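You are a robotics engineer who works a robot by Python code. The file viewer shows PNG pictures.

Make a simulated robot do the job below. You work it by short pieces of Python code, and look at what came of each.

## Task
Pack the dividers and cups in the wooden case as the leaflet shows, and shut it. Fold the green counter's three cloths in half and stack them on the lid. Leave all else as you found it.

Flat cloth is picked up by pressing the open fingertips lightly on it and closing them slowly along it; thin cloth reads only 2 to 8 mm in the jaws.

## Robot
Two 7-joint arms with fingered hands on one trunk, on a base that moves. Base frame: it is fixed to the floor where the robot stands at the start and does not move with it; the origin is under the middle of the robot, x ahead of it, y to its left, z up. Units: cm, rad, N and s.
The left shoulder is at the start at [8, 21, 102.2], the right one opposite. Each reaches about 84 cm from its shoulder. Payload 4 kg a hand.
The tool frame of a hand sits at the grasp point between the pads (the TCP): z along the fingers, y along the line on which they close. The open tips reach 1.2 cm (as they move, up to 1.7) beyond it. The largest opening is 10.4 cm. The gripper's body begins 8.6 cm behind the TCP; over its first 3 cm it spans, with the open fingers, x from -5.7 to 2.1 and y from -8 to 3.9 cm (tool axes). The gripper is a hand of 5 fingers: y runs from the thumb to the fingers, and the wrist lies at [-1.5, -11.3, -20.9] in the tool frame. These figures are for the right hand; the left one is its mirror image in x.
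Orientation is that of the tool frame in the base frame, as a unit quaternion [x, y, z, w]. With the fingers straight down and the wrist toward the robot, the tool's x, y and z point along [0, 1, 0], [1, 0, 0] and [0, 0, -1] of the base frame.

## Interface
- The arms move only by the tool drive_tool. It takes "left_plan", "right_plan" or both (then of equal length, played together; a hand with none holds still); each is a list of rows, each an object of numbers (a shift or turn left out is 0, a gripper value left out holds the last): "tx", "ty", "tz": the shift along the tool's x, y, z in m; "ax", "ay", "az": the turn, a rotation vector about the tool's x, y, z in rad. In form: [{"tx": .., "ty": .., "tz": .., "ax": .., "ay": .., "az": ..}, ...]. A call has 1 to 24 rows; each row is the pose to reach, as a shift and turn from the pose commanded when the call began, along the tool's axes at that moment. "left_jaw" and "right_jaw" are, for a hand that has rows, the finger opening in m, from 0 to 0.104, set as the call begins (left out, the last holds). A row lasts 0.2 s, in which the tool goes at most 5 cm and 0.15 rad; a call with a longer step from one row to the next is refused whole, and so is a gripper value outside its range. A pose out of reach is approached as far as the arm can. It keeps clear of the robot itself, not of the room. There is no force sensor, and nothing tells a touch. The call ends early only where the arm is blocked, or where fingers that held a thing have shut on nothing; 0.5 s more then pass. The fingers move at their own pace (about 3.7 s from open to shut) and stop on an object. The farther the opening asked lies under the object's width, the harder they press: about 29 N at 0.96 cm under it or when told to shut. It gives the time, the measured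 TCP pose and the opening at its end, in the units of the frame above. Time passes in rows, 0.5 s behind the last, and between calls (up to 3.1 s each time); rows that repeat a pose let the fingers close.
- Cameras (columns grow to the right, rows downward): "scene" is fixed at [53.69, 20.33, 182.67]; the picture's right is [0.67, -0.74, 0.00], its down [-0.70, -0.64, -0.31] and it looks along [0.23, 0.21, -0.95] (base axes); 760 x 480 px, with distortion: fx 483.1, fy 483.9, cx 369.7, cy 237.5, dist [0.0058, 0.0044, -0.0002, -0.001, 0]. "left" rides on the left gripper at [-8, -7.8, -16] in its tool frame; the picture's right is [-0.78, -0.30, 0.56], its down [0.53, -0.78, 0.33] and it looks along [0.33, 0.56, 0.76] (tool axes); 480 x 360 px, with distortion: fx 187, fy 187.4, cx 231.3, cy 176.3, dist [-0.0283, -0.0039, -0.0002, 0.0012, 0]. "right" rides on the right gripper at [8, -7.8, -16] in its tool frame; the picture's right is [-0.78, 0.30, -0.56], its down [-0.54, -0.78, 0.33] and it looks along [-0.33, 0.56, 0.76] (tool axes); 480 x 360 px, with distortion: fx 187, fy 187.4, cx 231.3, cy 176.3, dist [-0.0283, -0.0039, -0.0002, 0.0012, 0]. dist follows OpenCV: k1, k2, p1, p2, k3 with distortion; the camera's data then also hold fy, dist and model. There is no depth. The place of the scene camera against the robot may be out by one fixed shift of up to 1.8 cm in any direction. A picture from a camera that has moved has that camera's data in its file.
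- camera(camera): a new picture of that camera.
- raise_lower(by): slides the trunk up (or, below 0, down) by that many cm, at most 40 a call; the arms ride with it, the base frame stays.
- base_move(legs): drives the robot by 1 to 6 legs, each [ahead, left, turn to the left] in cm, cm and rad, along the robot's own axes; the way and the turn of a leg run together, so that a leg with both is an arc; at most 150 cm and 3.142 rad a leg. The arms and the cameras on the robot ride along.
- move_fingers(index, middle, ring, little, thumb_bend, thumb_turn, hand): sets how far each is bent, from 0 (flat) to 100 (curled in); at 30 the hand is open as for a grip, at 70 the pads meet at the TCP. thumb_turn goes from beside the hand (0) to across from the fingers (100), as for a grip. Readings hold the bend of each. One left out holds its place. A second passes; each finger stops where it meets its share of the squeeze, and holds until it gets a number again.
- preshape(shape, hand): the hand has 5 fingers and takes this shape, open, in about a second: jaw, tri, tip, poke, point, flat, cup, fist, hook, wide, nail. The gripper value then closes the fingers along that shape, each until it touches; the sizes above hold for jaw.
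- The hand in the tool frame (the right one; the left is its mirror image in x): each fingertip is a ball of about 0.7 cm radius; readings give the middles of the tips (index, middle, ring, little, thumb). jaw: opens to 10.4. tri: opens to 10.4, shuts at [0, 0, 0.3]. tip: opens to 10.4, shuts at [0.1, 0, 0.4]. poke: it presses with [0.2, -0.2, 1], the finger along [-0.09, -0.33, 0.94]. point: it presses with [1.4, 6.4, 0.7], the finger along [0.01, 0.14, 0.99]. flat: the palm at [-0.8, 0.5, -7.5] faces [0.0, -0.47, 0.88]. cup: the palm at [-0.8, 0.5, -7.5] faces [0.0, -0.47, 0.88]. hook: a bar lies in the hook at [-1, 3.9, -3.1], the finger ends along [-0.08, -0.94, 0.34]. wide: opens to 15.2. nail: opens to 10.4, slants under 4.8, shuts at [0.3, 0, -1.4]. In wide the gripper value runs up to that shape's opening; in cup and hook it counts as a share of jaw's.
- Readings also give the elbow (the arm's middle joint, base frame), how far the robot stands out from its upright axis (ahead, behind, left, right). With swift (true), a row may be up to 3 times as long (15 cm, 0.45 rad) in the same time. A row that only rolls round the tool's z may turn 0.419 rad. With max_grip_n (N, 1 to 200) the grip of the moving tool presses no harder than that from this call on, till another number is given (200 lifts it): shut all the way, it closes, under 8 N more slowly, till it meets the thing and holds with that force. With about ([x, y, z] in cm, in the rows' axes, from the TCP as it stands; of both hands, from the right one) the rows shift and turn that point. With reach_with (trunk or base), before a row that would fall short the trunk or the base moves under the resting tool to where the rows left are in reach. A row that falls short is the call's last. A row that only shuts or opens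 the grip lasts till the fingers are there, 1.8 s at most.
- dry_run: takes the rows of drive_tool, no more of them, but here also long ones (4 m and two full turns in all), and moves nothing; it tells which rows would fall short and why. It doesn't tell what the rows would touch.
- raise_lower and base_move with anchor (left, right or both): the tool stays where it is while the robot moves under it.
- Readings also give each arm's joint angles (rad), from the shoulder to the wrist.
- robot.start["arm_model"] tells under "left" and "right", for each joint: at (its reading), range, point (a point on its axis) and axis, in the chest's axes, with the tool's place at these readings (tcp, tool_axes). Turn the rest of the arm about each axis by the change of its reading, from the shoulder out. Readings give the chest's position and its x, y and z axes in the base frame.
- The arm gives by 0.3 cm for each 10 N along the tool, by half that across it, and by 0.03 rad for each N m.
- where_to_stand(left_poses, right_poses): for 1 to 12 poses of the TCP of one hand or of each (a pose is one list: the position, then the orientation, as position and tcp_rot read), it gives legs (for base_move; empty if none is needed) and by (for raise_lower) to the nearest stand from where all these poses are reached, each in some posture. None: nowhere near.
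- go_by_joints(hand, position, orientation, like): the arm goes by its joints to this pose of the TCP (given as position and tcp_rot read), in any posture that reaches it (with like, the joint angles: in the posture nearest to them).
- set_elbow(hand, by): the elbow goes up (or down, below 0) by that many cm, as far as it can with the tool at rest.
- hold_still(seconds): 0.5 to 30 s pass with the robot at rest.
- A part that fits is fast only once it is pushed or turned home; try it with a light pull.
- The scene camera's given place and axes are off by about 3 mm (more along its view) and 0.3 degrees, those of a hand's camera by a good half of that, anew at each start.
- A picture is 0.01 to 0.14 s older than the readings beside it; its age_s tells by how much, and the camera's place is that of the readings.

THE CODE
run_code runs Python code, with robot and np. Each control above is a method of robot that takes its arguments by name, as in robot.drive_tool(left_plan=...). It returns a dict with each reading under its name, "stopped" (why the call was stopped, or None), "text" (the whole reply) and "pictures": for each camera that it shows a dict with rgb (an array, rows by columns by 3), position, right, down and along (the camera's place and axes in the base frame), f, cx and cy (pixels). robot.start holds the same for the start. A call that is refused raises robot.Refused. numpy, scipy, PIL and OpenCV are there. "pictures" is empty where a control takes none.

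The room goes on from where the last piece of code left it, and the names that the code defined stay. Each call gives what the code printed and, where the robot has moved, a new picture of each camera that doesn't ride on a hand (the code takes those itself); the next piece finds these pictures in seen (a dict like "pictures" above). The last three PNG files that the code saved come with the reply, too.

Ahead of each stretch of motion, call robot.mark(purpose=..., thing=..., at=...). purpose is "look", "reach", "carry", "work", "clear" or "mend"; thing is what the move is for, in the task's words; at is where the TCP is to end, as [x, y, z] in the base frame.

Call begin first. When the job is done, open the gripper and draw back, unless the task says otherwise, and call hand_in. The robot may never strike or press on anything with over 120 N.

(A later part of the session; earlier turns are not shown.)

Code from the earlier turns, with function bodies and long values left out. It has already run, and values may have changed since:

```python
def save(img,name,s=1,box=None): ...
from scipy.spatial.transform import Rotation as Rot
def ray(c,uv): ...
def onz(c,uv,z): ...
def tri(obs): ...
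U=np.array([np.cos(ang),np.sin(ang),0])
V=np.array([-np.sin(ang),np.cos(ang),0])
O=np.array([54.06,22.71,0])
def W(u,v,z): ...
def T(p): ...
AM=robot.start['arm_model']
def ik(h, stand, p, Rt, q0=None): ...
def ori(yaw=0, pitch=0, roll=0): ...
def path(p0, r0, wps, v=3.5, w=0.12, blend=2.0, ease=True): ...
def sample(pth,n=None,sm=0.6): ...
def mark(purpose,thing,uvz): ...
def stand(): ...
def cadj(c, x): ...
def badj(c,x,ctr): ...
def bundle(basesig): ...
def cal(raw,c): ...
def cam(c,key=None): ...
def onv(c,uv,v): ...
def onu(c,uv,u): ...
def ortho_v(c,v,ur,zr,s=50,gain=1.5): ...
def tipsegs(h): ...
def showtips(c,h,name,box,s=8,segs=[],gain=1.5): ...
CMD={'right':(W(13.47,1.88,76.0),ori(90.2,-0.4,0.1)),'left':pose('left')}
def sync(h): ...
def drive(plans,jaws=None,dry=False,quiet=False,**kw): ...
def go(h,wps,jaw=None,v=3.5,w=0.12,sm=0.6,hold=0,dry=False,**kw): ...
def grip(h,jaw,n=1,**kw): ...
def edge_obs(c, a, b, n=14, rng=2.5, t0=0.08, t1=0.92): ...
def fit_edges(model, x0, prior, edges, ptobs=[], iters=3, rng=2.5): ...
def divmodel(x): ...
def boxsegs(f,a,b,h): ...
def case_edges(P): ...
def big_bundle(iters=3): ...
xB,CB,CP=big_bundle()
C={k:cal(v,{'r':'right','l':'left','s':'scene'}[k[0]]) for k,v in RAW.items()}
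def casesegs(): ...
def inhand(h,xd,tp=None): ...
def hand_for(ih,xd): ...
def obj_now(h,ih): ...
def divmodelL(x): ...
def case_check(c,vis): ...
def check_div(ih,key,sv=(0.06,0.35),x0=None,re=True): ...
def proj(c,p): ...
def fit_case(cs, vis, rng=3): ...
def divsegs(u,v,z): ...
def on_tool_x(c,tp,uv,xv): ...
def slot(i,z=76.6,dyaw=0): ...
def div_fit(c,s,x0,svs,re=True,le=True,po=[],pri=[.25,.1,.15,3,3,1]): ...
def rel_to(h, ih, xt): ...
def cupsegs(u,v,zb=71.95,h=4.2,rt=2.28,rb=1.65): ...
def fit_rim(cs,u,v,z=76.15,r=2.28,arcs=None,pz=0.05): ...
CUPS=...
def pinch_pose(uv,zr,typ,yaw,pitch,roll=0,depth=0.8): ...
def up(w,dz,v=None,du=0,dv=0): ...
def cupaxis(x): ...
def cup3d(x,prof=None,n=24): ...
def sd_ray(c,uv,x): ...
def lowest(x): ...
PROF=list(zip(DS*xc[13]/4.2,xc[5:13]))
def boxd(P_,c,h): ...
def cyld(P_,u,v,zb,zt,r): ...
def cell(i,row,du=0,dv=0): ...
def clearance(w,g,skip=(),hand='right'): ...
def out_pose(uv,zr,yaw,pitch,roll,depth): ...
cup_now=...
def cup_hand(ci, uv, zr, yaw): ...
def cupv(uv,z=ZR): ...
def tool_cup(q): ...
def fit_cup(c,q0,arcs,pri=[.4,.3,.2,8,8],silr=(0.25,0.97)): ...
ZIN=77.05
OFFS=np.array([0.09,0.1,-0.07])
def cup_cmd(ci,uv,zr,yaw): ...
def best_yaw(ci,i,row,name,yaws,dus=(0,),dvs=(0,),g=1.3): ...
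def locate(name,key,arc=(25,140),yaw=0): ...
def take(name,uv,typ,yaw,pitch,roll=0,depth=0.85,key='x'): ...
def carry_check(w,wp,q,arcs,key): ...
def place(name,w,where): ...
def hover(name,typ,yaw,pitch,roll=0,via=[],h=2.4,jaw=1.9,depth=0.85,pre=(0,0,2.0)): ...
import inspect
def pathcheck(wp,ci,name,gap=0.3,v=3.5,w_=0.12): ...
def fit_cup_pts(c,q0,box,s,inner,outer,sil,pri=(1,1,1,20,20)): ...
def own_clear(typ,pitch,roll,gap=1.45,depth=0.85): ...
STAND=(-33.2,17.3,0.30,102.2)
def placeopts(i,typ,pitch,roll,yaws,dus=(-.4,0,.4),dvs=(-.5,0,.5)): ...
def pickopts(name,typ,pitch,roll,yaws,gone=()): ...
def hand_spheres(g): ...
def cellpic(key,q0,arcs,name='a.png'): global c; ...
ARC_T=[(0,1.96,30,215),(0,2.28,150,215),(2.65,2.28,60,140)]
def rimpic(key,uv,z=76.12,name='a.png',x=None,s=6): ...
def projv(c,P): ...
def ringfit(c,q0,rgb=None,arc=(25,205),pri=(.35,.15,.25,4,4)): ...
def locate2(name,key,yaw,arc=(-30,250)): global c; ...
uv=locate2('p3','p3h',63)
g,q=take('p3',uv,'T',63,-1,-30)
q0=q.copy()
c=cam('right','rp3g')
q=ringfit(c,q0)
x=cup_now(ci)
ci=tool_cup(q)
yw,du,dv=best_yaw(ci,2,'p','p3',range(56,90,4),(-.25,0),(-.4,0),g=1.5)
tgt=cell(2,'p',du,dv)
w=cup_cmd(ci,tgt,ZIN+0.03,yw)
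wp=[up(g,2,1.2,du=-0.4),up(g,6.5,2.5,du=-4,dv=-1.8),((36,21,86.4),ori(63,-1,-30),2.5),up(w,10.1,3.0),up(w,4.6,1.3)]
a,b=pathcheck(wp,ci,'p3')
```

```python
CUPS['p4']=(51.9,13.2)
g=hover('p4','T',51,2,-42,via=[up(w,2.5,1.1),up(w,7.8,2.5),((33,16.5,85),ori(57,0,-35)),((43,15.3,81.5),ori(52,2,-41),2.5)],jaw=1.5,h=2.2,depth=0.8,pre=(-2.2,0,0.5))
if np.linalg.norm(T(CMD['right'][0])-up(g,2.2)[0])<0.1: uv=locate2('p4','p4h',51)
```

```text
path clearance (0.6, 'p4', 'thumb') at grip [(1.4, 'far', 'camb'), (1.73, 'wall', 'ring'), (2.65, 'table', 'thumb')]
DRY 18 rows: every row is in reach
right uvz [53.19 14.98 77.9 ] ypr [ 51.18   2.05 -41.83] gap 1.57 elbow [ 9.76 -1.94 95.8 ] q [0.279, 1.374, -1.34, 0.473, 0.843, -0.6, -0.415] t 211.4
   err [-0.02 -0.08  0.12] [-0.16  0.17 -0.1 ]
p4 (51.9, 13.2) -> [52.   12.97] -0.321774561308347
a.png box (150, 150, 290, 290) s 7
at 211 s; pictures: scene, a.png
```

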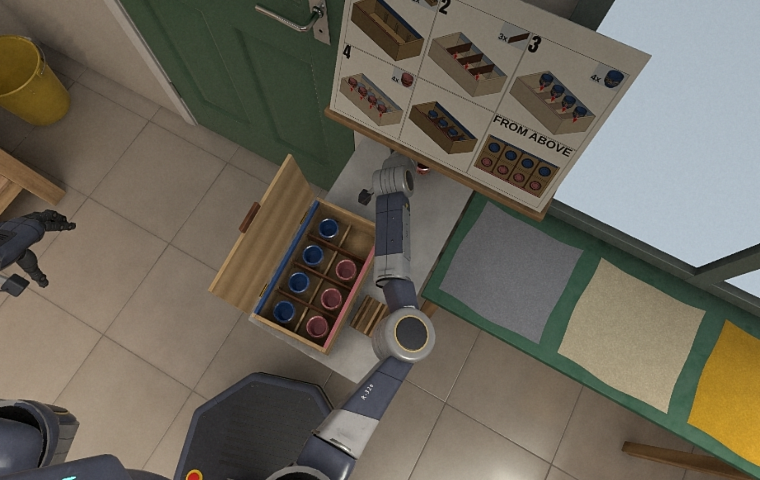

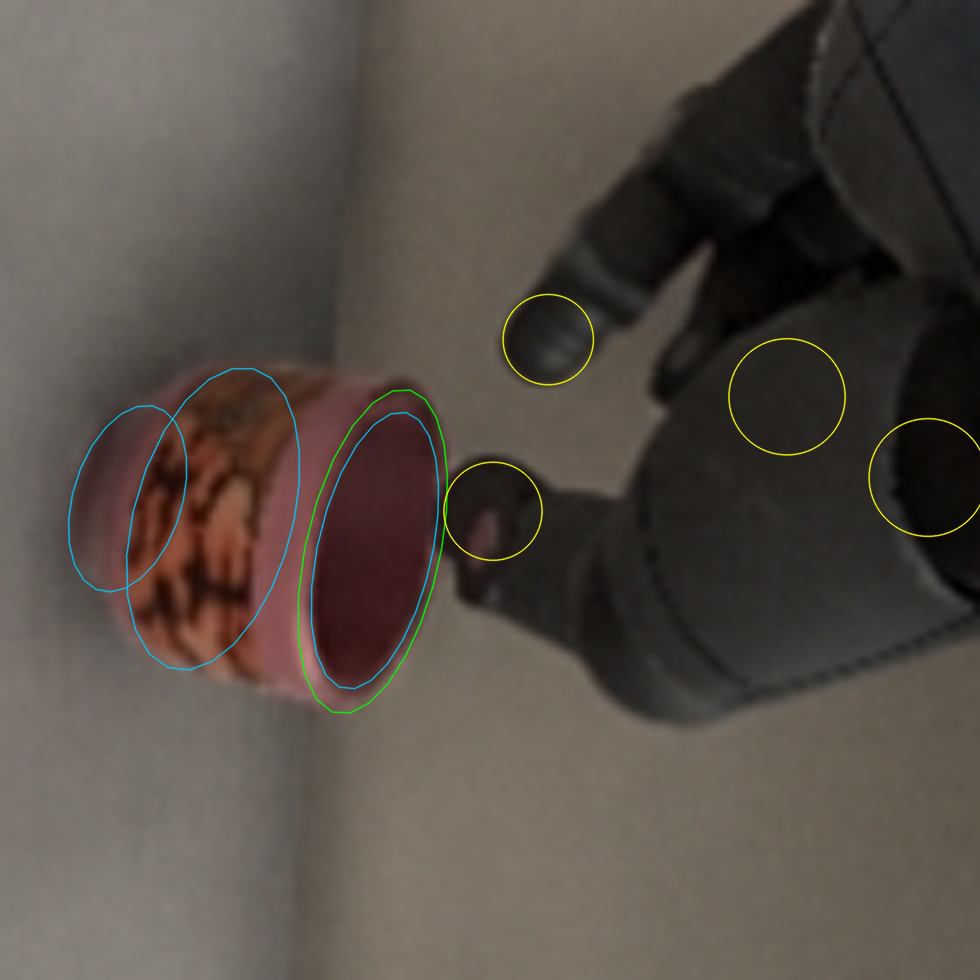

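```python
g,q=take('p4',(52.08,13.02),'T',51,2,-42,depth=0.8);q0=q.copy();print(q0)
c=cam('right','rp4g');C['rp4g']=c
q=ringfit(c,q0);ci=tool_cup(q);x=cup_now(ci);print(x)
showtips(c,'right','a.png',(150,160,290,300),7,cup3d(x,[(0,2.28),(0,1.95),PROF[4],PROF[-1]]),gain=1.8)
```

```text
right uvz [53.41 14.73 75.72] ypr [ 50.87   1.93 -41.9 ] gap 1.57 elbow [ 9.55 -1.07 95.  ] q [0.253, 1.344, -1.333, 0.41, 0.834, -0.552, -0.422] t 213.6
   err [ 0.02 -0.16  0.14] [0.14 0.1  0.05]
right uvz [53.36 14.76 75.74] ypr [ 50.87   1.93 -41.9 ] gap 0.0 elbow [ 9.63 -1.19 94.9 ] q [0.255, 1.342, -1.335, 0.415, 0.831, -0.553, -0.417] t 215.1
   err [-0.04 -0.12  0.16] [0.14 0.1  0.05]
[[0.11, 0.52, 0.4], [-0.83, -0.27, -5.33], [-2.47, -0.66, -6.16], [-3.49, -0.81, -6.58], [0.02, -0.99, 0.31]]
[-0.39 -2.14 -0.27  1.93 41.9 ]
ring fit [-0.61 -2.29 -0.22 -0.29 41.78] -12.9
[  52.14   12.78   76.23 -132.15   87.78]
a.png box (150, 160, 290, 300) s 7
at 215 s; pictures: scene, a.png
```

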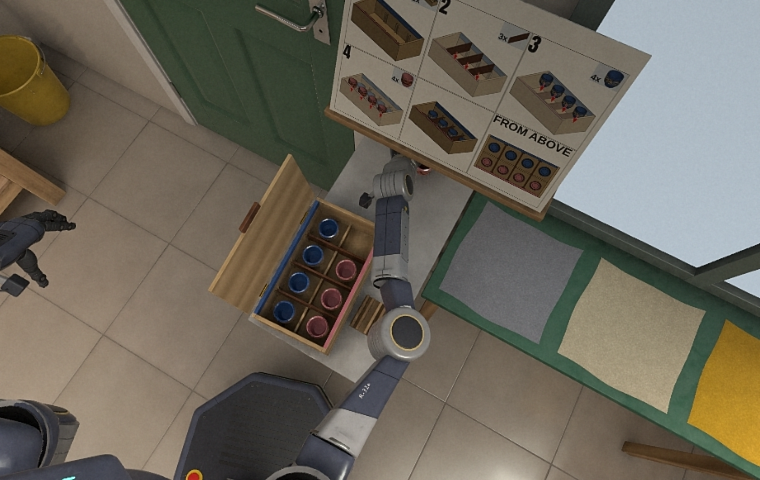

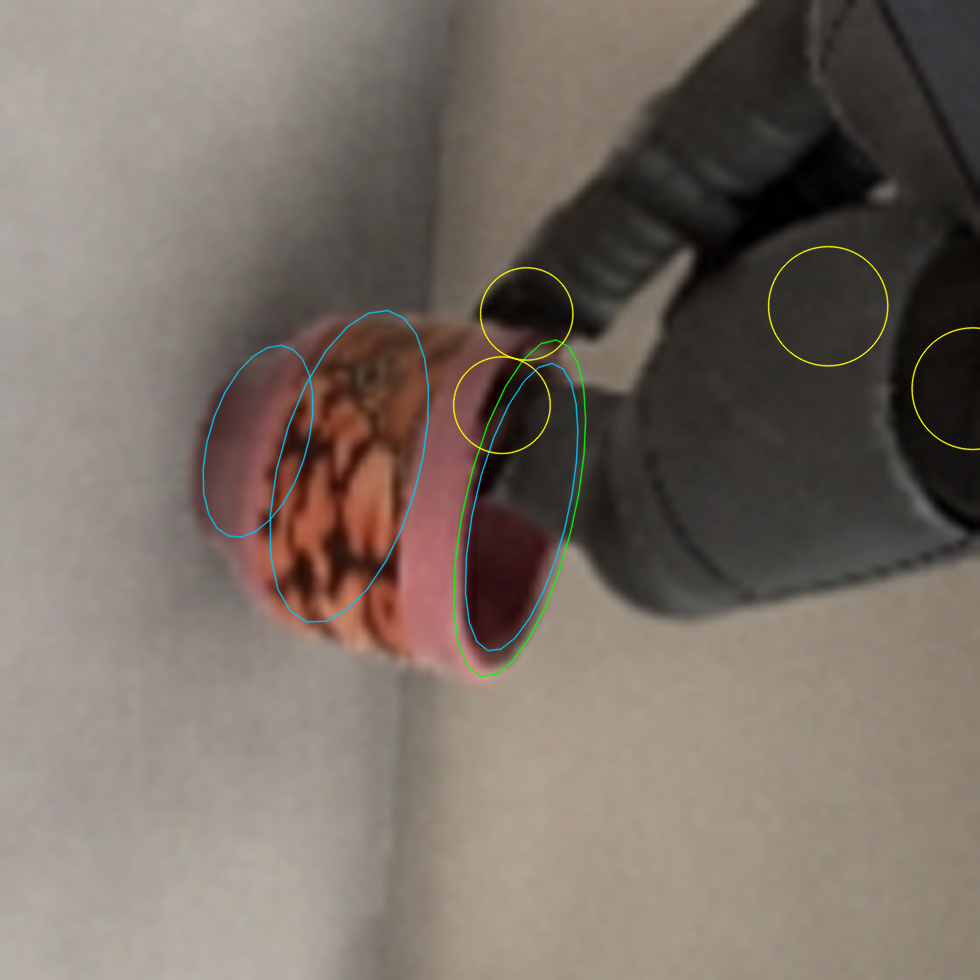

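```python
q=np.array([-0.35,-2.27,-0.42,1,42]);ci=tool_cup(q)
yw,du,dv=best_yaw(ci,3,'p','p4',range(50,90,3),(-.3,0),(-.4,0),g=1.5)
tgt=cell(3,'p',du,dv);w=cup_cmd(ci,tgt,ZIN+0.03,yw)
wp=[up(g,1.7,1.1,du=-0.2),up(g,3.8,2,du=-4.5),((42,16,84),ori(53,1,-42),2.8),((36,17,86.4),ori(55,1,-42),2.8),up(w,10.1,2.6),up(w,4.6,1.3)]
a,b=pathcheck(wp,ci,'p4')
if a>0.9 and b>0.8:
    mark('carry','pink cup',w[0])
    q1=carry_check(w,wp,q,ARC_T,'p4c');print(tgt)
```

```text
(np.float64(0.45499999999999996), 59, -0.3, -0.4) [(0.58, 'b1', 'index'), (0.69, 'far', 'ring'), (0.87, 'ridge', 'index')]
rows 18 hand (0.94, 'far', 'index') cup (1.16, 'pink')
DRY 18 rows: every row is in reach
right uvz [27.66 18.41 81.17] ypr [ 58.78   1.05 -42.21] gap 0.0 elbow [  5.73 -14.44  93.9 ] q [0.733, 1.297, -1.527, 1.805, 0.461, -1.213, 0.192] t 219.1
   err [-0.14 -0.06  0.07] [ 0.11 -0.21  0.2 ]
cup in hand [-0.3  -2.24 -0.39 -1.04 42.09] n 40 cost 6.7
rim [  26.45   16.51   81.62 -124.41   87.9 ] foot [26.54 16.63 77.37]
a.png box (130, 140, 310, 320) s 6
(np.float64(26.51468150106618), np.float64(16.426784867941308))
at 219 s; pictures: scene, a.png
```

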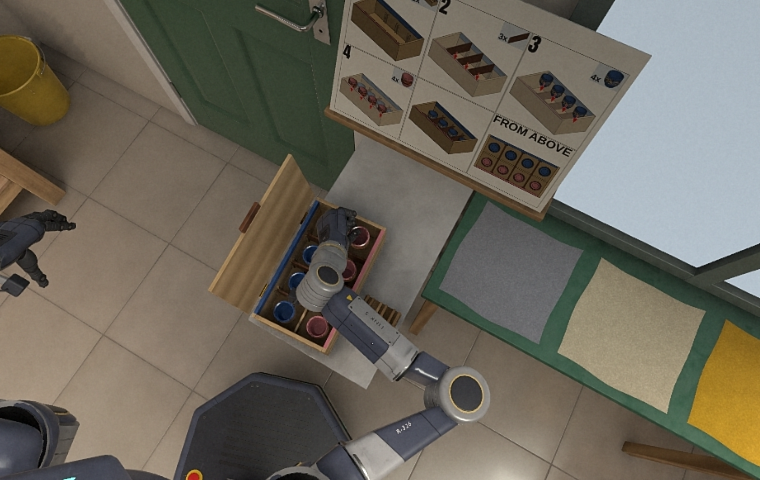

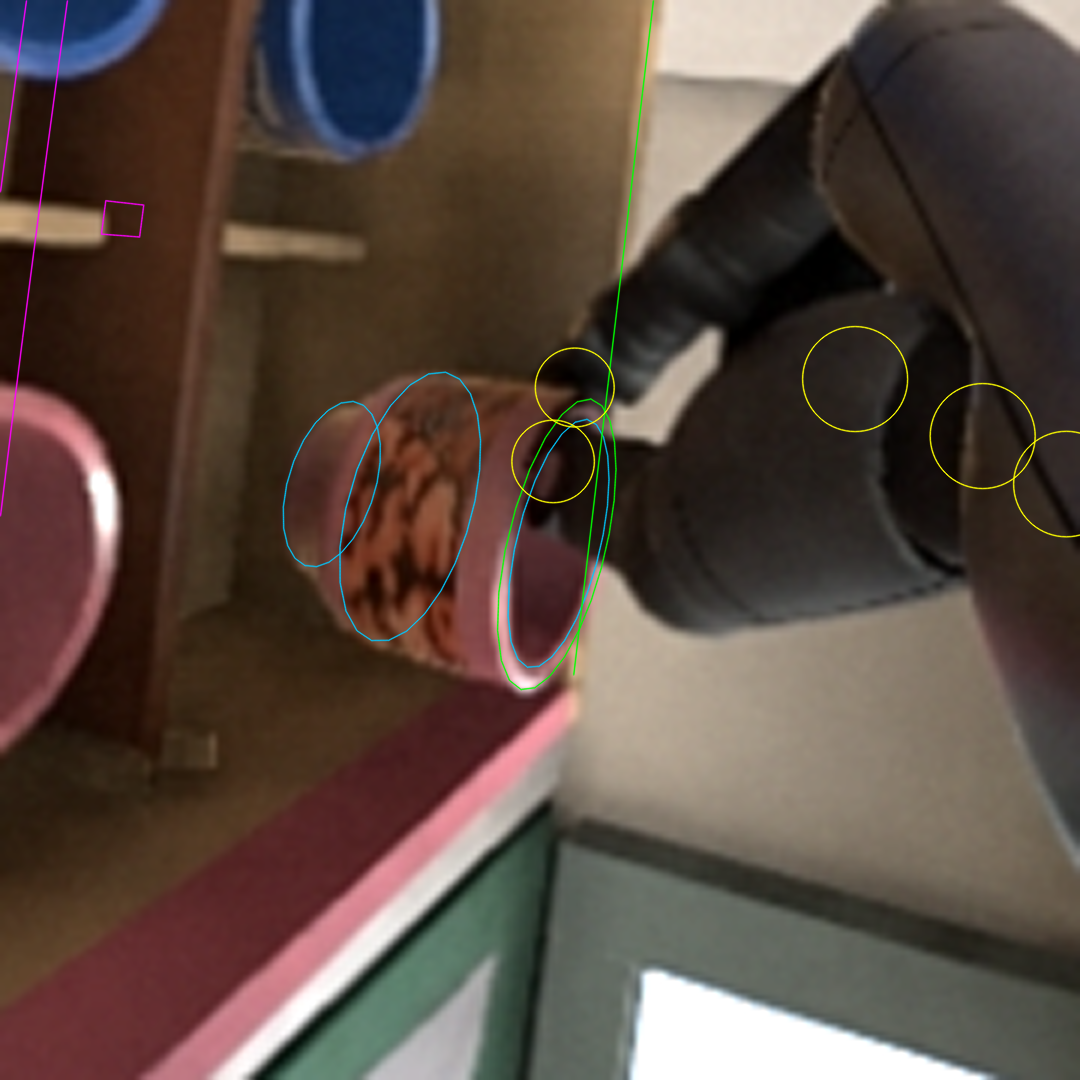

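```python
ok=place('p4',w,tgt)
rimpic('p4p',tgt,ZIN,name='b.png')
s=cam('scene','s_full');C['s_full']=s
save(s['rgb'],'a.png',5,(195,145,400,365))
save(C['rp4p']['rgb'],'c.png',2,(0,0,480,360))
```

```text
right uvz [27.68 18.35 76.6 ] ypr [ 58.78   1.05 -42.21] gap 0.0 elbow [  4.78 -14.53  91.6 ] q [0.749, 1.208, -1.623, 1.766, 0.339, -1.138, 0.239] t 220.9
   err [-0.11 -0.12  0.1 ] [ 0.11 -0.21  0.2 ]
right uvz [27.68 18.35 76.63] ypr [ 58.78   1.05 -42.21] gap 1.37 elbow [  4.88 -14.55  91.6 ] q [0.749, 1.208, -1.621, 1.768, 0.339, -1.138, 0.237] t 222.6
   err [-0.11 -0.12  0.13] [ 0.11 -0.21  0.2 ]
b.png box (140, 150, 300, 310) s 6
at 223 s; pictures: scene, b.png, a.png, c.png
```

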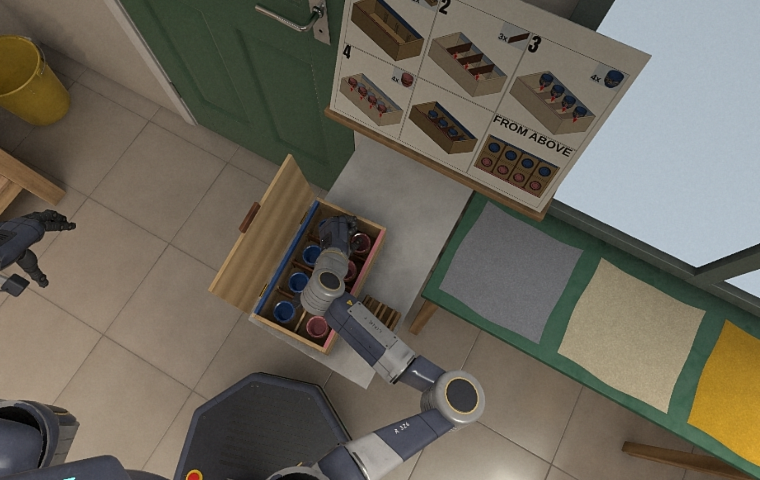

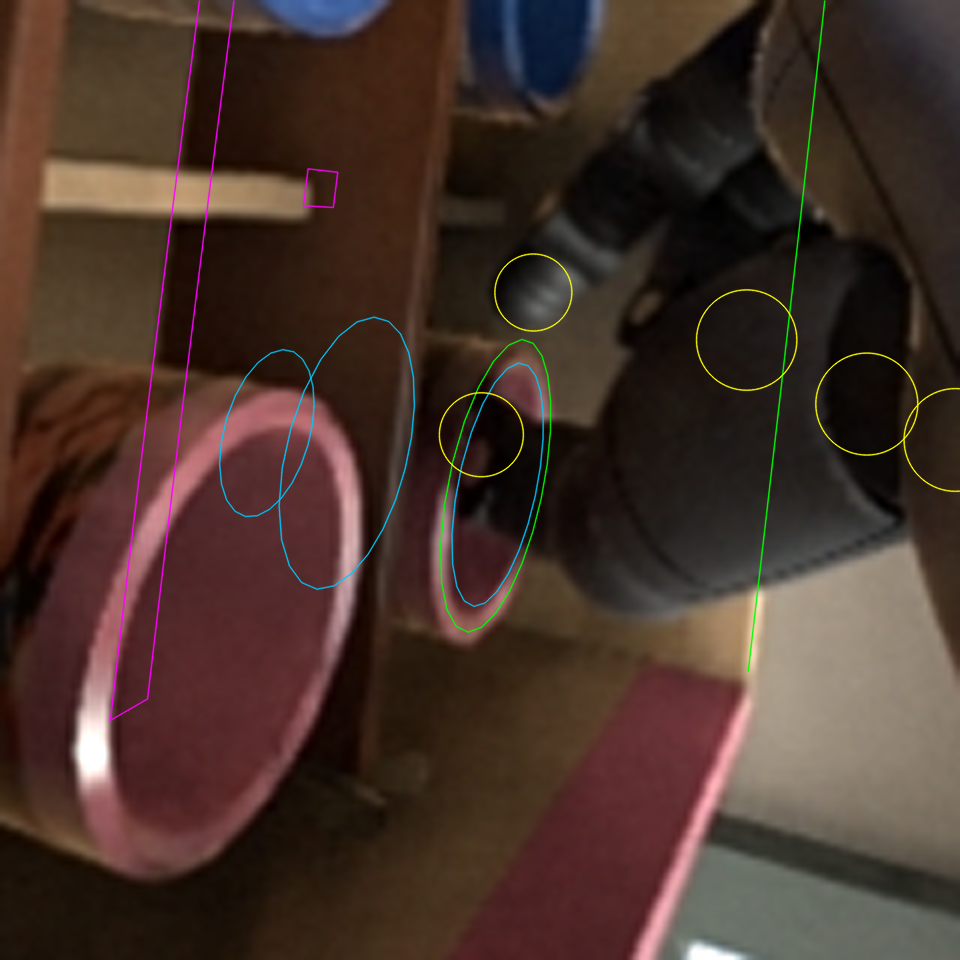

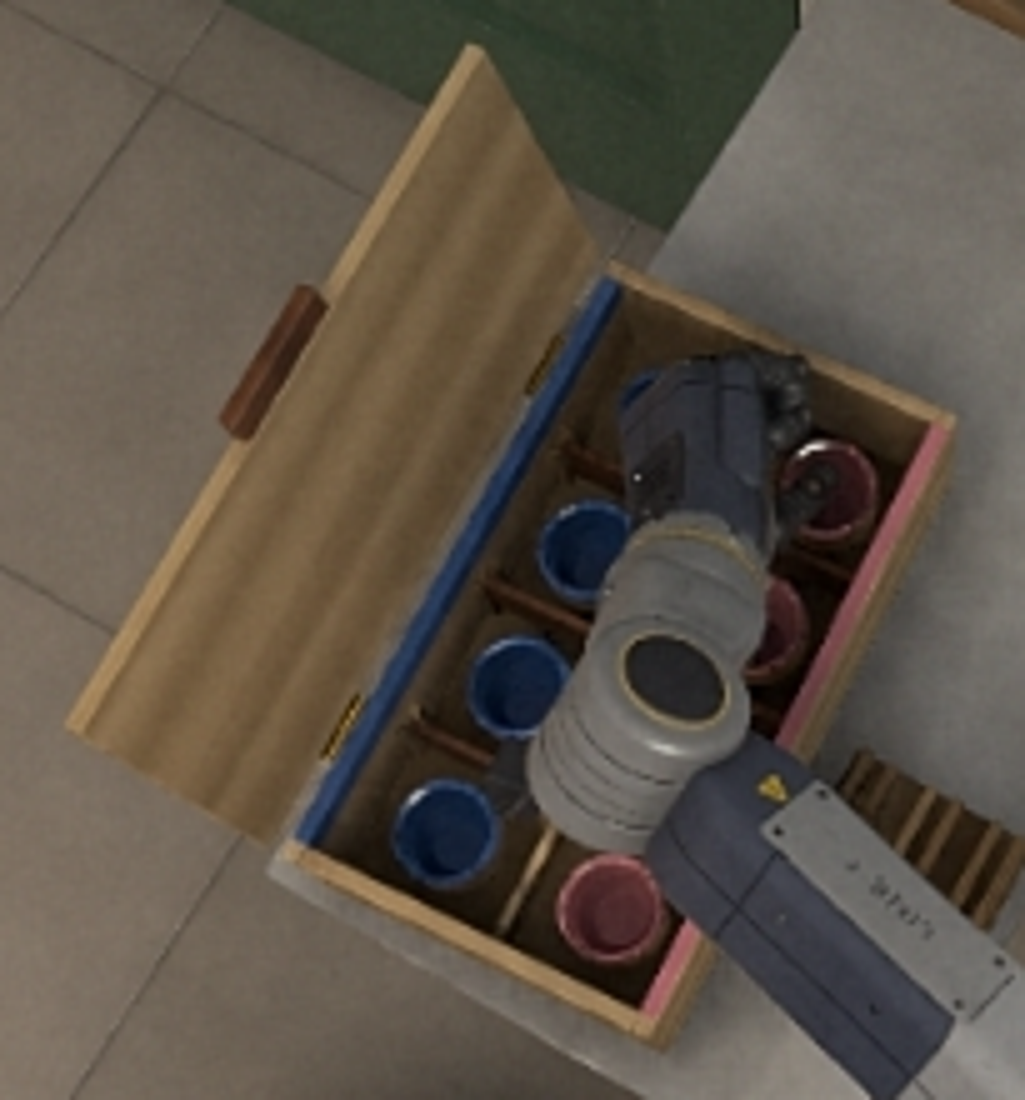

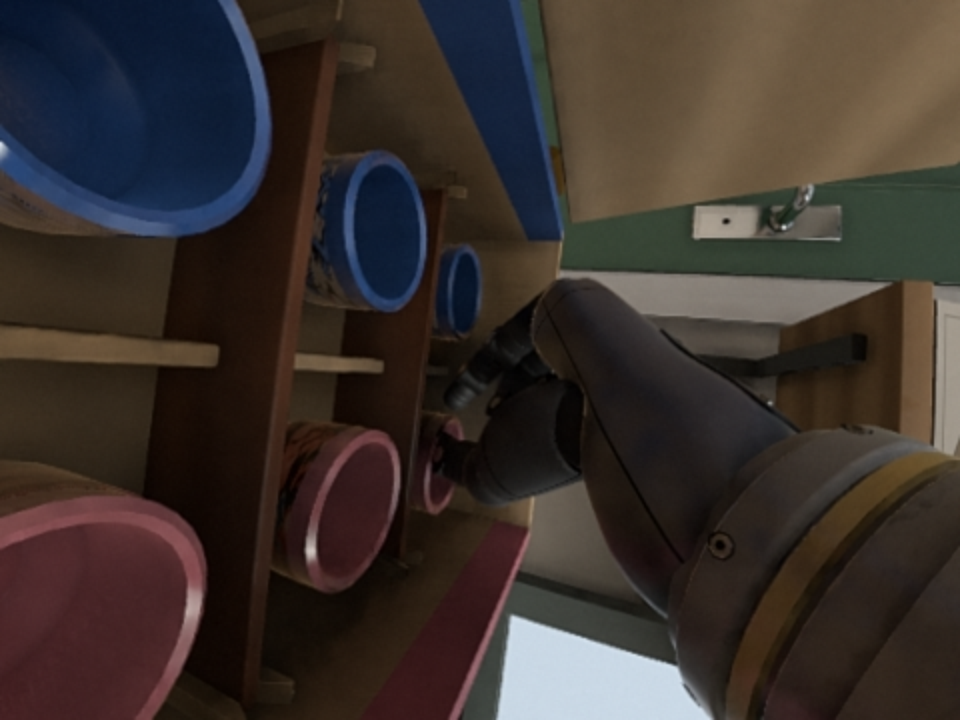

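```python
go('right',[up(w,2.3,1.1,du=-0.3),up(w,8.5,2.5,du=-1.0)])
c=cam('right','r_out');C['r_out']=c
s=cam('scene','s_out');C['s_out']=s
save(c['rgb'],'a.png',2,(0,0,480,360))
save(s['rgb'],'b.png',12,(225,190,275,245))
print(list(C.keys()))
```

```text
right uvz [26.69 18.41 85.13] ypr [ 58.78   1.05 -42.21] gap 1.37 elbow [  6.36 -14.39  96.  ] q [0.723, 1.375, -1.445, 1.852, 0.564, -1.297, 0.173] t 224.5
   err [-0.1  -0.06  0.13] [ 0.11 -0.21  0.2 ]
['r0', 'l0', 'r1', 'r2', 's0', 'r3', 'r4', 'r5', 's5', 'r6', 's6', 'r7', 's7', 'r8', 's8', 'r9', 's9', 'r10', 's10', 'r11', 's11', 'r12', 's12', 'r13', 's13', 'r14', 's14', 'r15', 's15', 'r16', 's16', 'r17', 's17', 'r18', 's18', 'r19', 's19', 'r20', 's20', 'r21', 's21', 'r22', 's22', 'r23', 's23', 'r24', 'r25', 's25', 'r26', 's26', 'r27', 's27', 'r28', 's28', 'r29', 's29', 'r30', 's30', 'r31', 's31', 's32', 'r32', 's33', 'r33', 's34', 'r34', 's35', 'r35', 's36', 'r36', 's37', 'r37', 's38', 'r38', 'r39', 'r40', 'r41', 'r42', 'r43', 'r44', 'r45', 's46', 'r46', 'r47', 's47', 'r48', 'r49', 'r50', 's50', 'rb3g', 'rb3c', 'rb3p', 'rb4h', 'rb4g', 'rb4c', 'rb4p', 'rp2h', 'rp2g', 'rp2c', 'rp2p', 'rp1h', 'rp1g', 'rp1c', 'rp1p', 'rp3h', 'rp3g', 'rp3c', 'rp3p', 'rp4h', 'rp4g', 'rp4c', 'rp4p', 's_full', 'r_out', 's_out']
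at 225 s; pictures: scene, a.png, b.png
```

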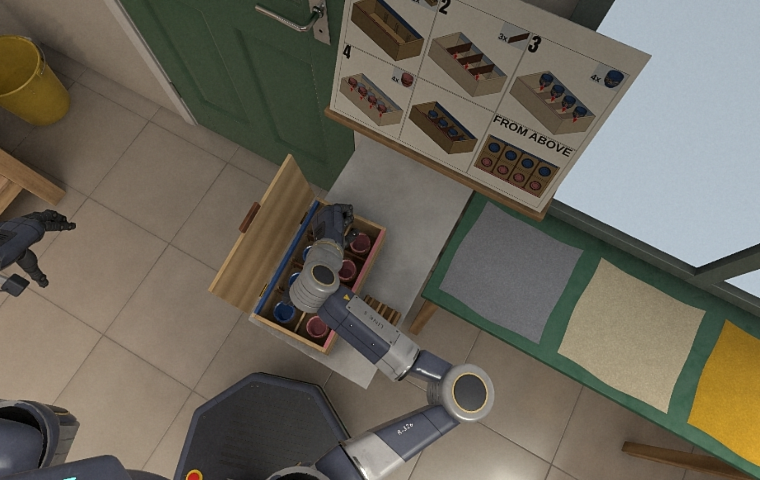

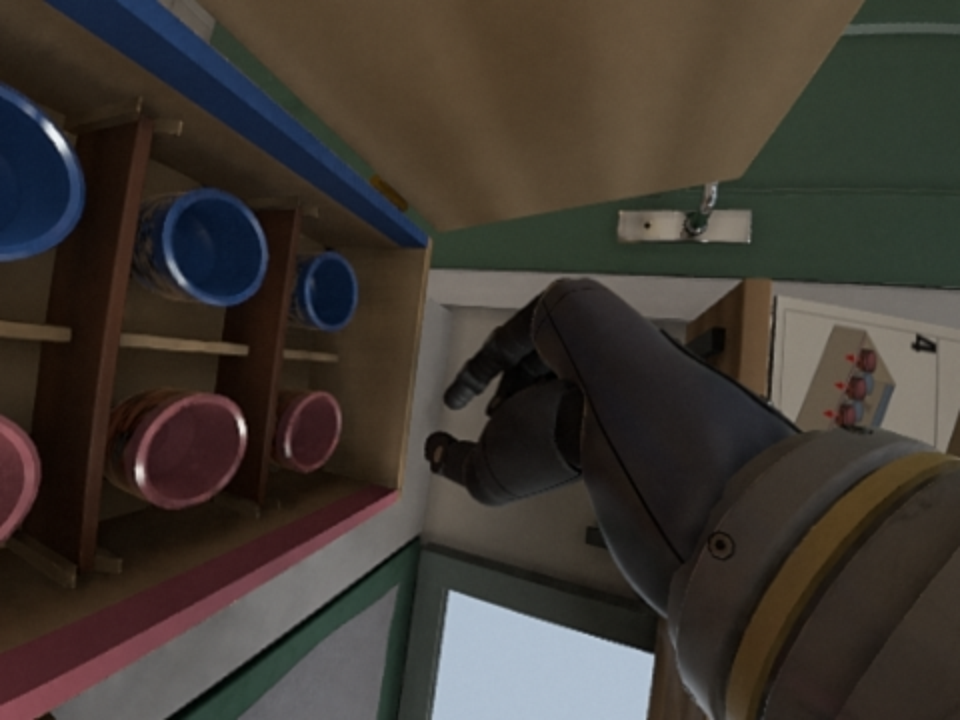

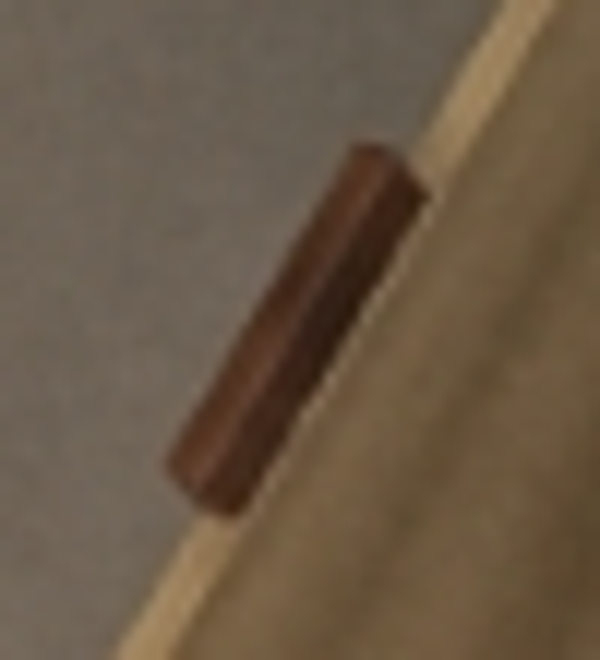

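```python
def Qf(p):
    t=T(p);return Rot.from_euler('z',-CP['yaw'],degrees=True).apply(t-[CP['uc'],CP['vc'],0])
def QT(a,b,z): return np.array([CP['uc'],CP['vc'],0])+Rot.from_euler('z',CP['yaw'],degrees=True).apply([a,b,z])
px=lambda x,y,x0,y0,s_:np.array([x0+(x+.5)/s_-.5,y0+(y+.5)/s_-.5])
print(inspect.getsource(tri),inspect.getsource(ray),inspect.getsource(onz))
def onQx(c,uv,x):
    o,d=c['position'],ray(c,uv) if not isinstance(ray(c,uv),tuple) else ray(c,uv)[1]
    o=np.array(o);a=Qf(o);b=Qf(o+d);t=(x-a[0])/(b[0]-a[0]);return a+t*(b-a)
for nm,cc,uv in [('far top in',c,px(742,177,0,0,2)),('far bot in',c,px(438,231,0,0,2)),('far top in p4p',C['rp4p'],px(960,165,0,0,2)),('far bot p4p',C['rp4p'],px(571,222,0,0,2)),('hinge p4p',C['rp4p'],px(560,190,0,0,2))]:
    print(nm,onQx(cc,uv,14.85 if 'hinge' not in nm else 10.4))
S=C['s_full']
for nm,uv,x in [('far top in',(484,50),14.85),('far top out',(470,42),14.85),('near top in',(82,737),-14.85),('near top out',(67,725),-14.85),('far bot',(597,250),14.85),('near bot',(268,843),-14.85)]:
    print(nm,onQx(S,px(*uv,195,145,5),x))
```

```text
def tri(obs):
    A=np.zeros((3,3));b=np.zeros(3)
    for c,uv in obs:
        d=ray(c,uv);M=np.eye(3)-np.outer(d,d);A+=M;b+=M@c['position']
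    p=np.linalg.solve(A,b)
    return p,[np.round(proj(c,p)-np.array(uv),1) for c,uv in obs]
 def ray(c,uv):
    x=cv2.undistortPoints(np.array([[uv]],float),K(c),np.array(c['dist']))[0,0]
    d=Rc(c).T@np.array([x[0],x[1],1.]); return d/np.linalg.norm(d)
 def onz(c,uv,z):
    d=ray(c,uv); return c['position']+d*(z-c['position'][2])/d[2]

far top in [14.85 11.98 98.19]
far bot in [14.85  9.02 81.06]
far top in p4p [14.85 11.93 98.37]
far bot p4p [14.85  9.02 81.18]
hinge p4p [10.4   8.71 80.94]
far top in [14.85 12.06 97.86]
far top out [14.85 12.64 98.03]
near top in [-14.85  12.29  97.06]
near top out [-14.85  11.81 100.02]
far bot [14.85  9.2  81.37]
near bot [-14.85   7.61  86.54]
at 225 s; pictures: none, as the robot has not moved
```

```python
HY,HZ=8.7,80.95;TH0=99.8
def LQ(x,r,n,th):
    # point on the lid: r from the hinge toward the free edge, n toward the outer face; th=0 shut
    t=np.radians(th);return np.array([x,HY-r*np.cos(t)+n*np.sin(t),HZ+r*np.sin(t)+n*np.cos(t)])
def toL(Q,th):
    t=np.radians(th);d=Q[...,1]-HY;e=Q[...,2]-HZ;return np.stack([Q[...,0],-d*np.cos(t)+e*np.sin(t),d*np.sin(t)+e*np.cos(t)],-1)
def onL(c,uv,k,val,th=None):
    th=TH0 if th is None else th
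    a=toL(Qf(c['position']),th);b=toL(Qf(c['position']+ray(c,uv)),th);t=(val-a[k])/(b[k]-a[k]);return a+t*(b-a)
print(toL(np.array([14.85,11.98,98.2]),TH0),toL(np.array([14.85,9.02,81.1]),TH0))
S=C['s_out']
for nm,uv,k,val in [('in bot far',(432,195),1,17.55),('in bot near',(240,518),1,17.55),('lid in',(350,345),1,17.55),('lid in2',(200,590),1,17.55),('lid out',(165,568),1,17.55),('in top far',(388,146),2,0.4),('in top near',(197,505),2,0.4),('out top far',(357,141),1,19.0),('out top near',(165,468),1,19.0)]:
    print(nm,onL(S,px(*uv,225,190,12),k,val))
```

```text
[14.85 17.56  0.3 ] [14.85  0.2   0.29]
in bot far [ 2.94 17.55  0.38]
in bot near [-2.9  17.55  0.4 ]
lid in [ 0.25 17.55  0.28]
lid in2 [-4.15 17.55  0.36]
lid out [-4.06 17.55  1.08]
in top far [ 2.91 19.3   0.4 ]
in top near [-3.23 18.77  0.4 ]
out top far [ 2.88 19.    1.09]
out top near [-2.95 19.    1.05]
at 225 s; pictures: none, as the robot has not moved
```

```python
GAP=1.9
def lidpose(th,pitch,rr,nn=1.08+0.7,yaw=None,roll=0,gap=GAP):
    # index tip centre at (rr,nn) in the lid frame
    r=ori(90+CP['yaw'] if yaw is None else yaw,pitch,roll);tip=np.array([0.08,gap/2+0.68,0.37])
    return T(W(*QT(*LQ(0,rr,nn,th)))-r.apply(tip)),r
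def lidclear(w,th,gap=GAP):
    P_,R_,N=hand_spheres(gap);Pw=W(*w[0])+w[1].apply(P_);Pt=np.c_[(Pw-O)@U,(Pw-O)@V,Pw[:,2]]
    Q=Rot.from_euler('z',-CP['yaw'],degrees=True).apply(Pt-[CP['uc'],CP['vc'],0]);L=toL(Q,th)
    ob={'lid':np.minimum(boxd(L,[0,8.88,.69],[14.85,8.68,.39]),boxd(L,[0,18.3,.71],[3,.75,.37])),'case':boxd(Q,[0,0,76.4],[14.85,8.55,4.45]),'rack':boxd(Pt,[13.2,5.15,74],[4.2,4.7,2.5]),'table':Pt[:,2]-71.95}
    out=[]
    for k,d in ob.items():
        for n in set(N):
            m=np.array([a==n for a in N]);out.append((round(float((d-R_)[m].min()),2),k,n))
    return sorted(out)[:4],L[N.index('thumb')].round(2)
qq=None
for th,pitch,rr in [(99.8,14,18.1),(80,22,17.8),(60,31,17.5),(40,40,17.2),(20,48,17.0),(8,53,17.0),(0,56,17.0)]:
    w_=lidpose(th,pitch,rr);e=ik('right',STAND,W(*w_[0]),w_[1],qq);qq=e[1]
    print(th,w_[0],lidclear(w_,th),round(e[0],2),e[1],e[2].round(0),round(e[3],2))
print(AM['right']['range'])
```

```text
99.8 [15.21 31.97 98.45] ([(0.0, 'lid', 'index'), (0.97, 'lid', 'thumb'), (1.12, 'lid', 'mid'), (2.01, 'lid', 'ring')], array([ 0.08, 16.8 , -1.39])) 0.0 [ 0.46  1.48 -0.93  1.41  1.72 -1.37 -0.4 ] [10. -7. 98.] 0.63
80 [15.59 25.83 98.52] ([(0.0, 'lid', 'index'), (1.06, 'lid', 'mid'), (1.17, 'lid', 'thumb'), (1.95, 'lid', 'ring')], array([ 0.08, 17.17, -1.59])) 0.0 [ 0.68  1.36 -0.89  1.54  1.84 -1.35 -0.51] [  7. -13.  95.] 0.66
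60 [15.95 20.04 96.47] ([(0.0, 'lid', 'index'), (1.0, 'lid', 'mid'), (1.23, 'lid', 'thumb'), (1.89, 'lid', 'ring')], array([ 0.08, 17.53, -1.65])) 0.0 [ 0.88  1.17 -0.85  1.61  1.94 -1.37 -0.7 ] [  2. -17.  89.] 0.64
40 [16.24 15.32 92.61] ([(0.0, 'lid', 'index'), (0.87, 'lid', 'mid'), (1.19, 'lid', 'thumb'), (1.76, 'lid', 'ring')], array([ 0.08, 17.88, -1.58])) 0.0 [ 1.02  0.94 -0.84  1.59  2.01 -1.44 -0.92] [ -3. -17.  83.] 0.57
20 [16.44 12.12 87.47] ([(0.0, 'lid', 'index'), (0.98, 'lid', 'thumb'), (0.99, 'lid', 'mid'), (1.83, 'lid', 'ring')], array([ 0.08, 18.37, -1.37])) 0.0 [ 1.11  0.76 -0.84  1.5   2.05 -1.53 -1.15] [ -7. -16.  79.] 0.47
8 [16.51 10.99 84.  ] ([(-0.0, 'lid', 'index'), (0.75, 'lid', 'thumb'), (1.22, 'lid', 'mid'), (1.41, 'case', 'thumb')], array([ 0.08, 18.74, -1.18])) 0.0 [ 1.14  0.66 -0.85  1.4   2.08 -1.59 -1.3 ] [ -9. -15.  78.] 0.42
0 [16.53 10.63 81.59] ([(0.0, 'lid', 'index'), (0.59, 'lid', 'thumb'), (1.02, 'case', 'thumb'), (1.18, 'case', 'index')], array([ 0.08, 18.99, -1.01])) 0.0 [ 1.14  0.62 -0.86  1.33  2.09 -1.63 -1.4 ] [-10. -14.  77.] 0.38
[[-1.8675, 1.8675], [-1.15192, 2.16421], [-2.56563, 2.56563], [0.03491, 2.56563], [-2.86234, 2.86234], [-2.00713, 2.00713], [-3.00197, 3.00197]]
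at 225 s; pictures: none, as the robot has not moved
```

```python
GAP=1.8
L0=lidpose(TH0,14,17.9,nn=1.08+0.7+0.38,gap=GAP);L0=(L0[0]+OFFS,L0[1])
H0=lidpose(TH0,14,17.9+4.2,nn=1.08+0.7+0.38,gap=GAP);H0=(H0[0]+OFFS,H0[1])
wp=[((22,20,95),ori(72,6,-22)),((17,26.5,103.2),ori(88,12,-4)),(H0[0],H0[1],2.2)]
ps=sample(path(*CMD['right'],[(W(*x[0]),)+tuple(x[1:]) for x in wp],3.5,0.12))
cl=min(lidclear((T(p),r),TH0,GAP)[0][0] for p,r in ps);print(cl,min(clearance((T(p),r),GAP)[0] for p,r in ps),lidclear(L0,TH0,GAP))
r_=go('right',wp,dry=True)
def lidsegs(th):
    f=lambda x,r,n:tuple(QT(*LQ(x,r,n,th)));s=[]
    for (x0,r0,r1,n0,n1,col) in [(14.85,0.2,17.55,0.3,1.08,(0,255,0)),(3,17.55,19.05,0.35,1.08,(255,0,255))]:
        for n in (n0,n1):
            p=[f(-x0,r0,n),f(x0,r0,n),f(x0,r1,n),f(-x0,r1,n)];s+=[(p[i],p[(i+1)%4],col) for i in range(4)]
    return s
if cl[0]>1.2 and 'every row' in r_['text']:
    mark('reach','lid of the wooden case',L0[0])
    go('right',wp,jaw=GAP)
    c=cam('right','r_lid0');C['r_lid0']=c
    showtips(c,'right','a.png',(100,120,320,340),5,lidsegs(TH0),gain=1.4)
```

```text
(1.37, 'lid', 'thumb') (1.58, 'lid', 'thumb') ([(0.4, 'lid', 'thumb'), (0.48, 'lid', 'index'), (0.73, 'lid', 'mid'), (1.59, 'lid', 'ring')], array([ 0.18, 16.59, -0.82]))
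DRY 12 rows: every row is in reach
right uvz [ 15.14  33.17 102.24] ypr [93.29 13.96  0.15] gap 1.88 elbow [ 10.1   -5.21 101.2 ] q [0.405, 1.588, -0.888, 1.332, 1.754, -1.41, -0.36] t 227.5
   err [-0.1  -0.   -0.03] [0.04 0.09 0.24]
a.png box (100, 120, 320, 340) s 5
at 228 s; pictures: scene, a.png
```

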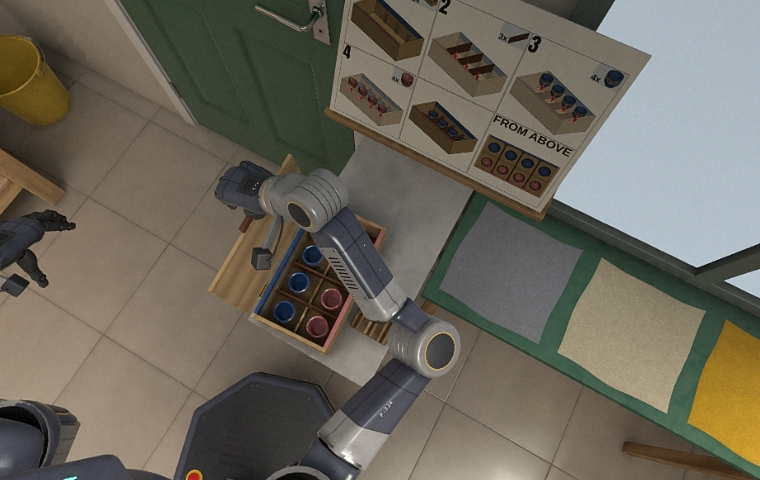

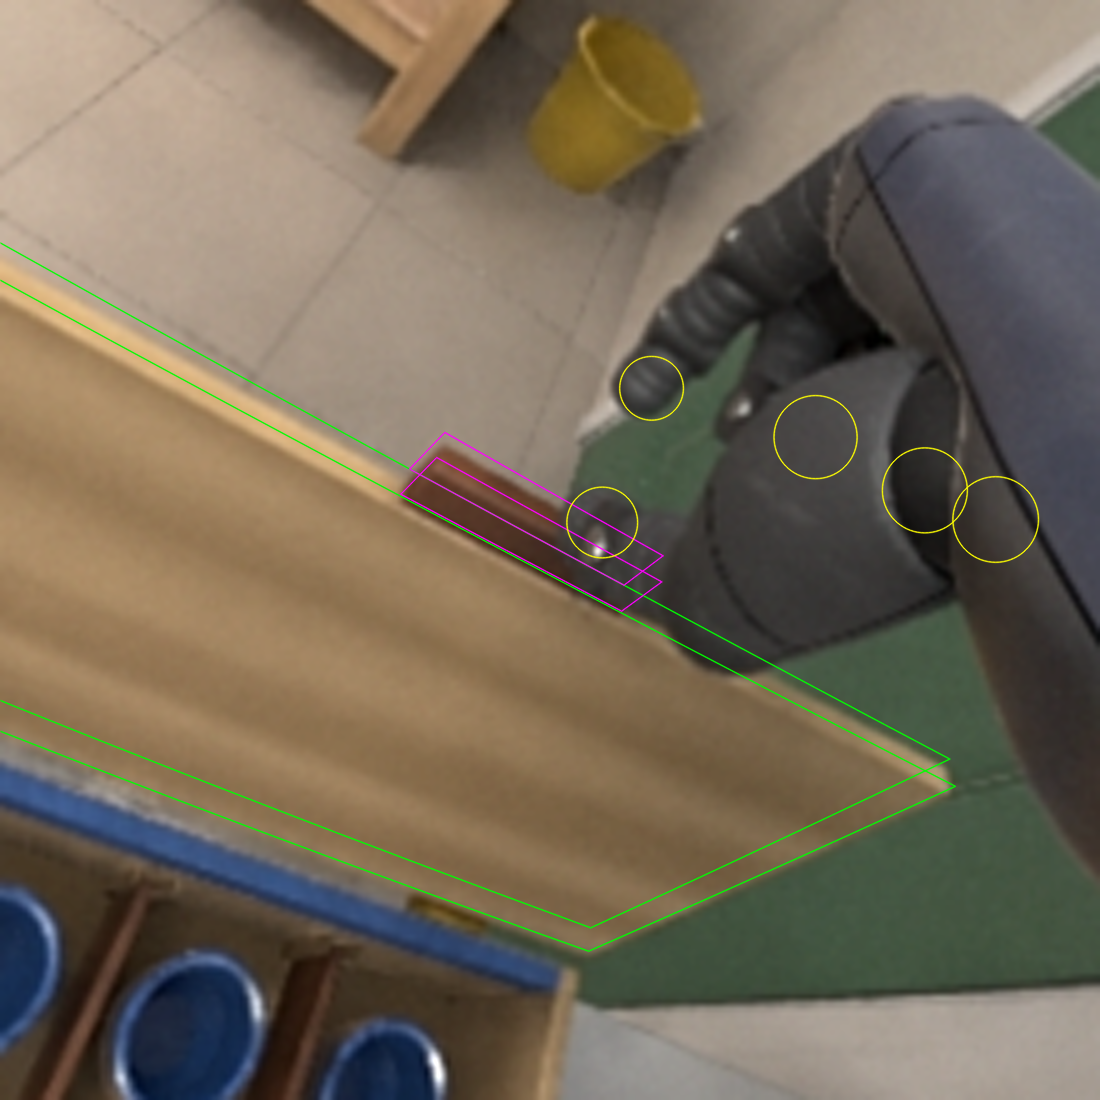

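```python
TH0=99.1
of=lambda w_:(w_[0]+OFFS,w_[1])
L0=of(lidpose(TH0,14,17.9,nn=1.08+0.7+0.38,gap=GAP))
mark('work','lid of the wooden case',lidpose(0,55,16.6)[0])
wp=[L0+(1.2,),of(lidpose(96,15.5,17.85,gap=GAP))+(0.6,),of(lidpose(92,17,17.8,gap=GAP))+(0.6,)]
go('right',wp)
c=cam('right','r_lid1');C['r_lid1']=c
showtips(c,'right','a.png',(60,120,340,360),4,lidsegs(92)+casesegs(),gain=1.4)
```

```text
right uvz [15.45 29.66 98.5 ] ypr [93.15 16.83 -0.14] gap 1.86 elbow [ 8.76 -9.1  96.7 ] q [0.541, 1.431, -0.887, 1.478, 1.742, -1.374, -0.421] t 229.7
   err [-0.   -0.03  0.  ] [ 0.17 -0.25  0.37]
a.png box (60, 120, 340, 360) s 4
at 230 s; pictures: scene, a.png
```

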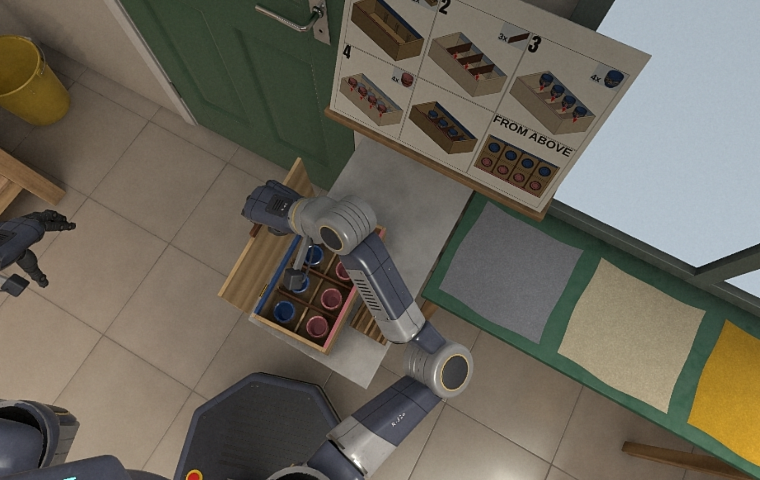

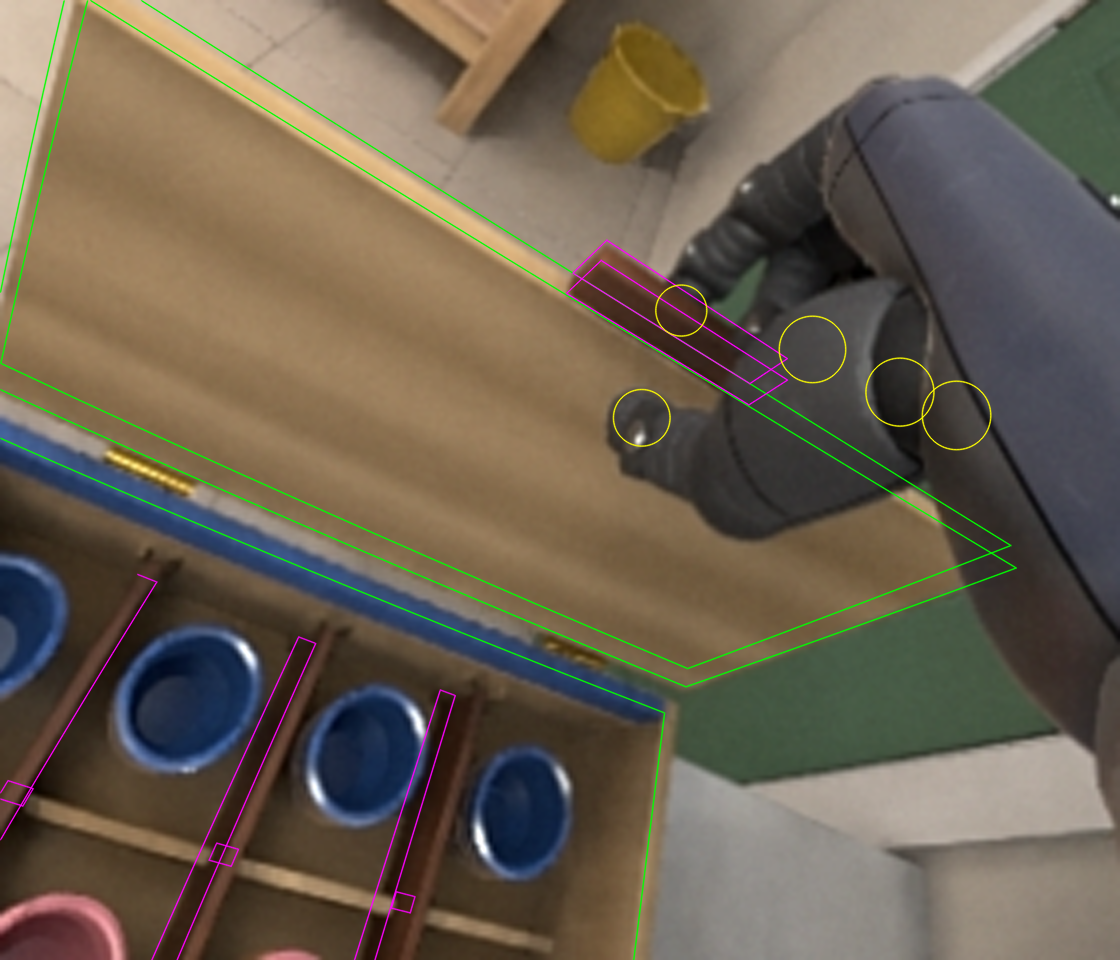

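```python
K_=[(92,17,17.8),(80,22,17.6),(60,31,17.2),(40,40,16.8),(20,48,16.55),(8,53,16.5),(0,55,16.65)]
kk=np.array(K_)[::-1]
wp=[]
for th in list(np.arange(86,13,-6))+[9,5,2,0]:
    w_=lidpose(th,np.interp(th,kk[:,0],kk[:,1]),np.interp(th,kk[:,0],kk[:,2]),gap=GAP)
    wp.append(of(w_)+((2.2 if th>18 else 1.3 if th>6 else 0.6),))
    if th in (38,20,9,0):print(th,lidclear(w_,th,GAP))
r_=go('right',wp,dry=True)
if 'every row' in r_['text']:
    go('right',wp)
    c=cam('right','r_lid2');C['r_lid2']=c
    showtips(c,'right','a.png',(60,60,340,360),4,lidsegs(0)+casesegs()[:4],gain=1.4)
```

```text
38 ([(0.0, 'lid', 'index'), (0.49, 'lid', 'mid'), (1.05, 'lid', 'thumb'), (1.38, 'lid', 'ring')], array([ 0.08, 17.51, -1.47]))
20 ([(0.0, 'lid', 'index'), (0.67, 'lid', 'mid'), (0.89, 'lid', 'thumb'), (1.42, 'lid', 'ring')], array([ 0.08, 17.88, -1.27]))
9 ([(-0.0, 'lid', 'index'), (0.63, 'lid', 'thumb'), (0.92, 'lid', 'mid'), (1.32, 'case', 'thumb')], array([ 0.08, 18.17, -1.11]))
0 ([(0.0, 'lid', 'index'), (0.41, 'lid', 'thumb'), (0.66, 'case', 'thumb'), (1.18, 'case', 'index')], array([ 0.08, 18.63, -0.9 ]))
DRY 19 rows: every row is in reach
right uvz [16.56 11.05 81.63] ypr [93.46 54.69  0.05] gap 1.9 elbow [ -9.55 -12.12  76.3 ] q [1.07, 0.583, -0.733, 1.347, 2.009, -1.662, -1.353] t 234.5
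   err [-0.05 -0.04  0.05] [ 0.31 -0.02  0.05]
a.png box (60, 60, 340, 360) s 4
at 234 s; pictures: scene, a.png
```

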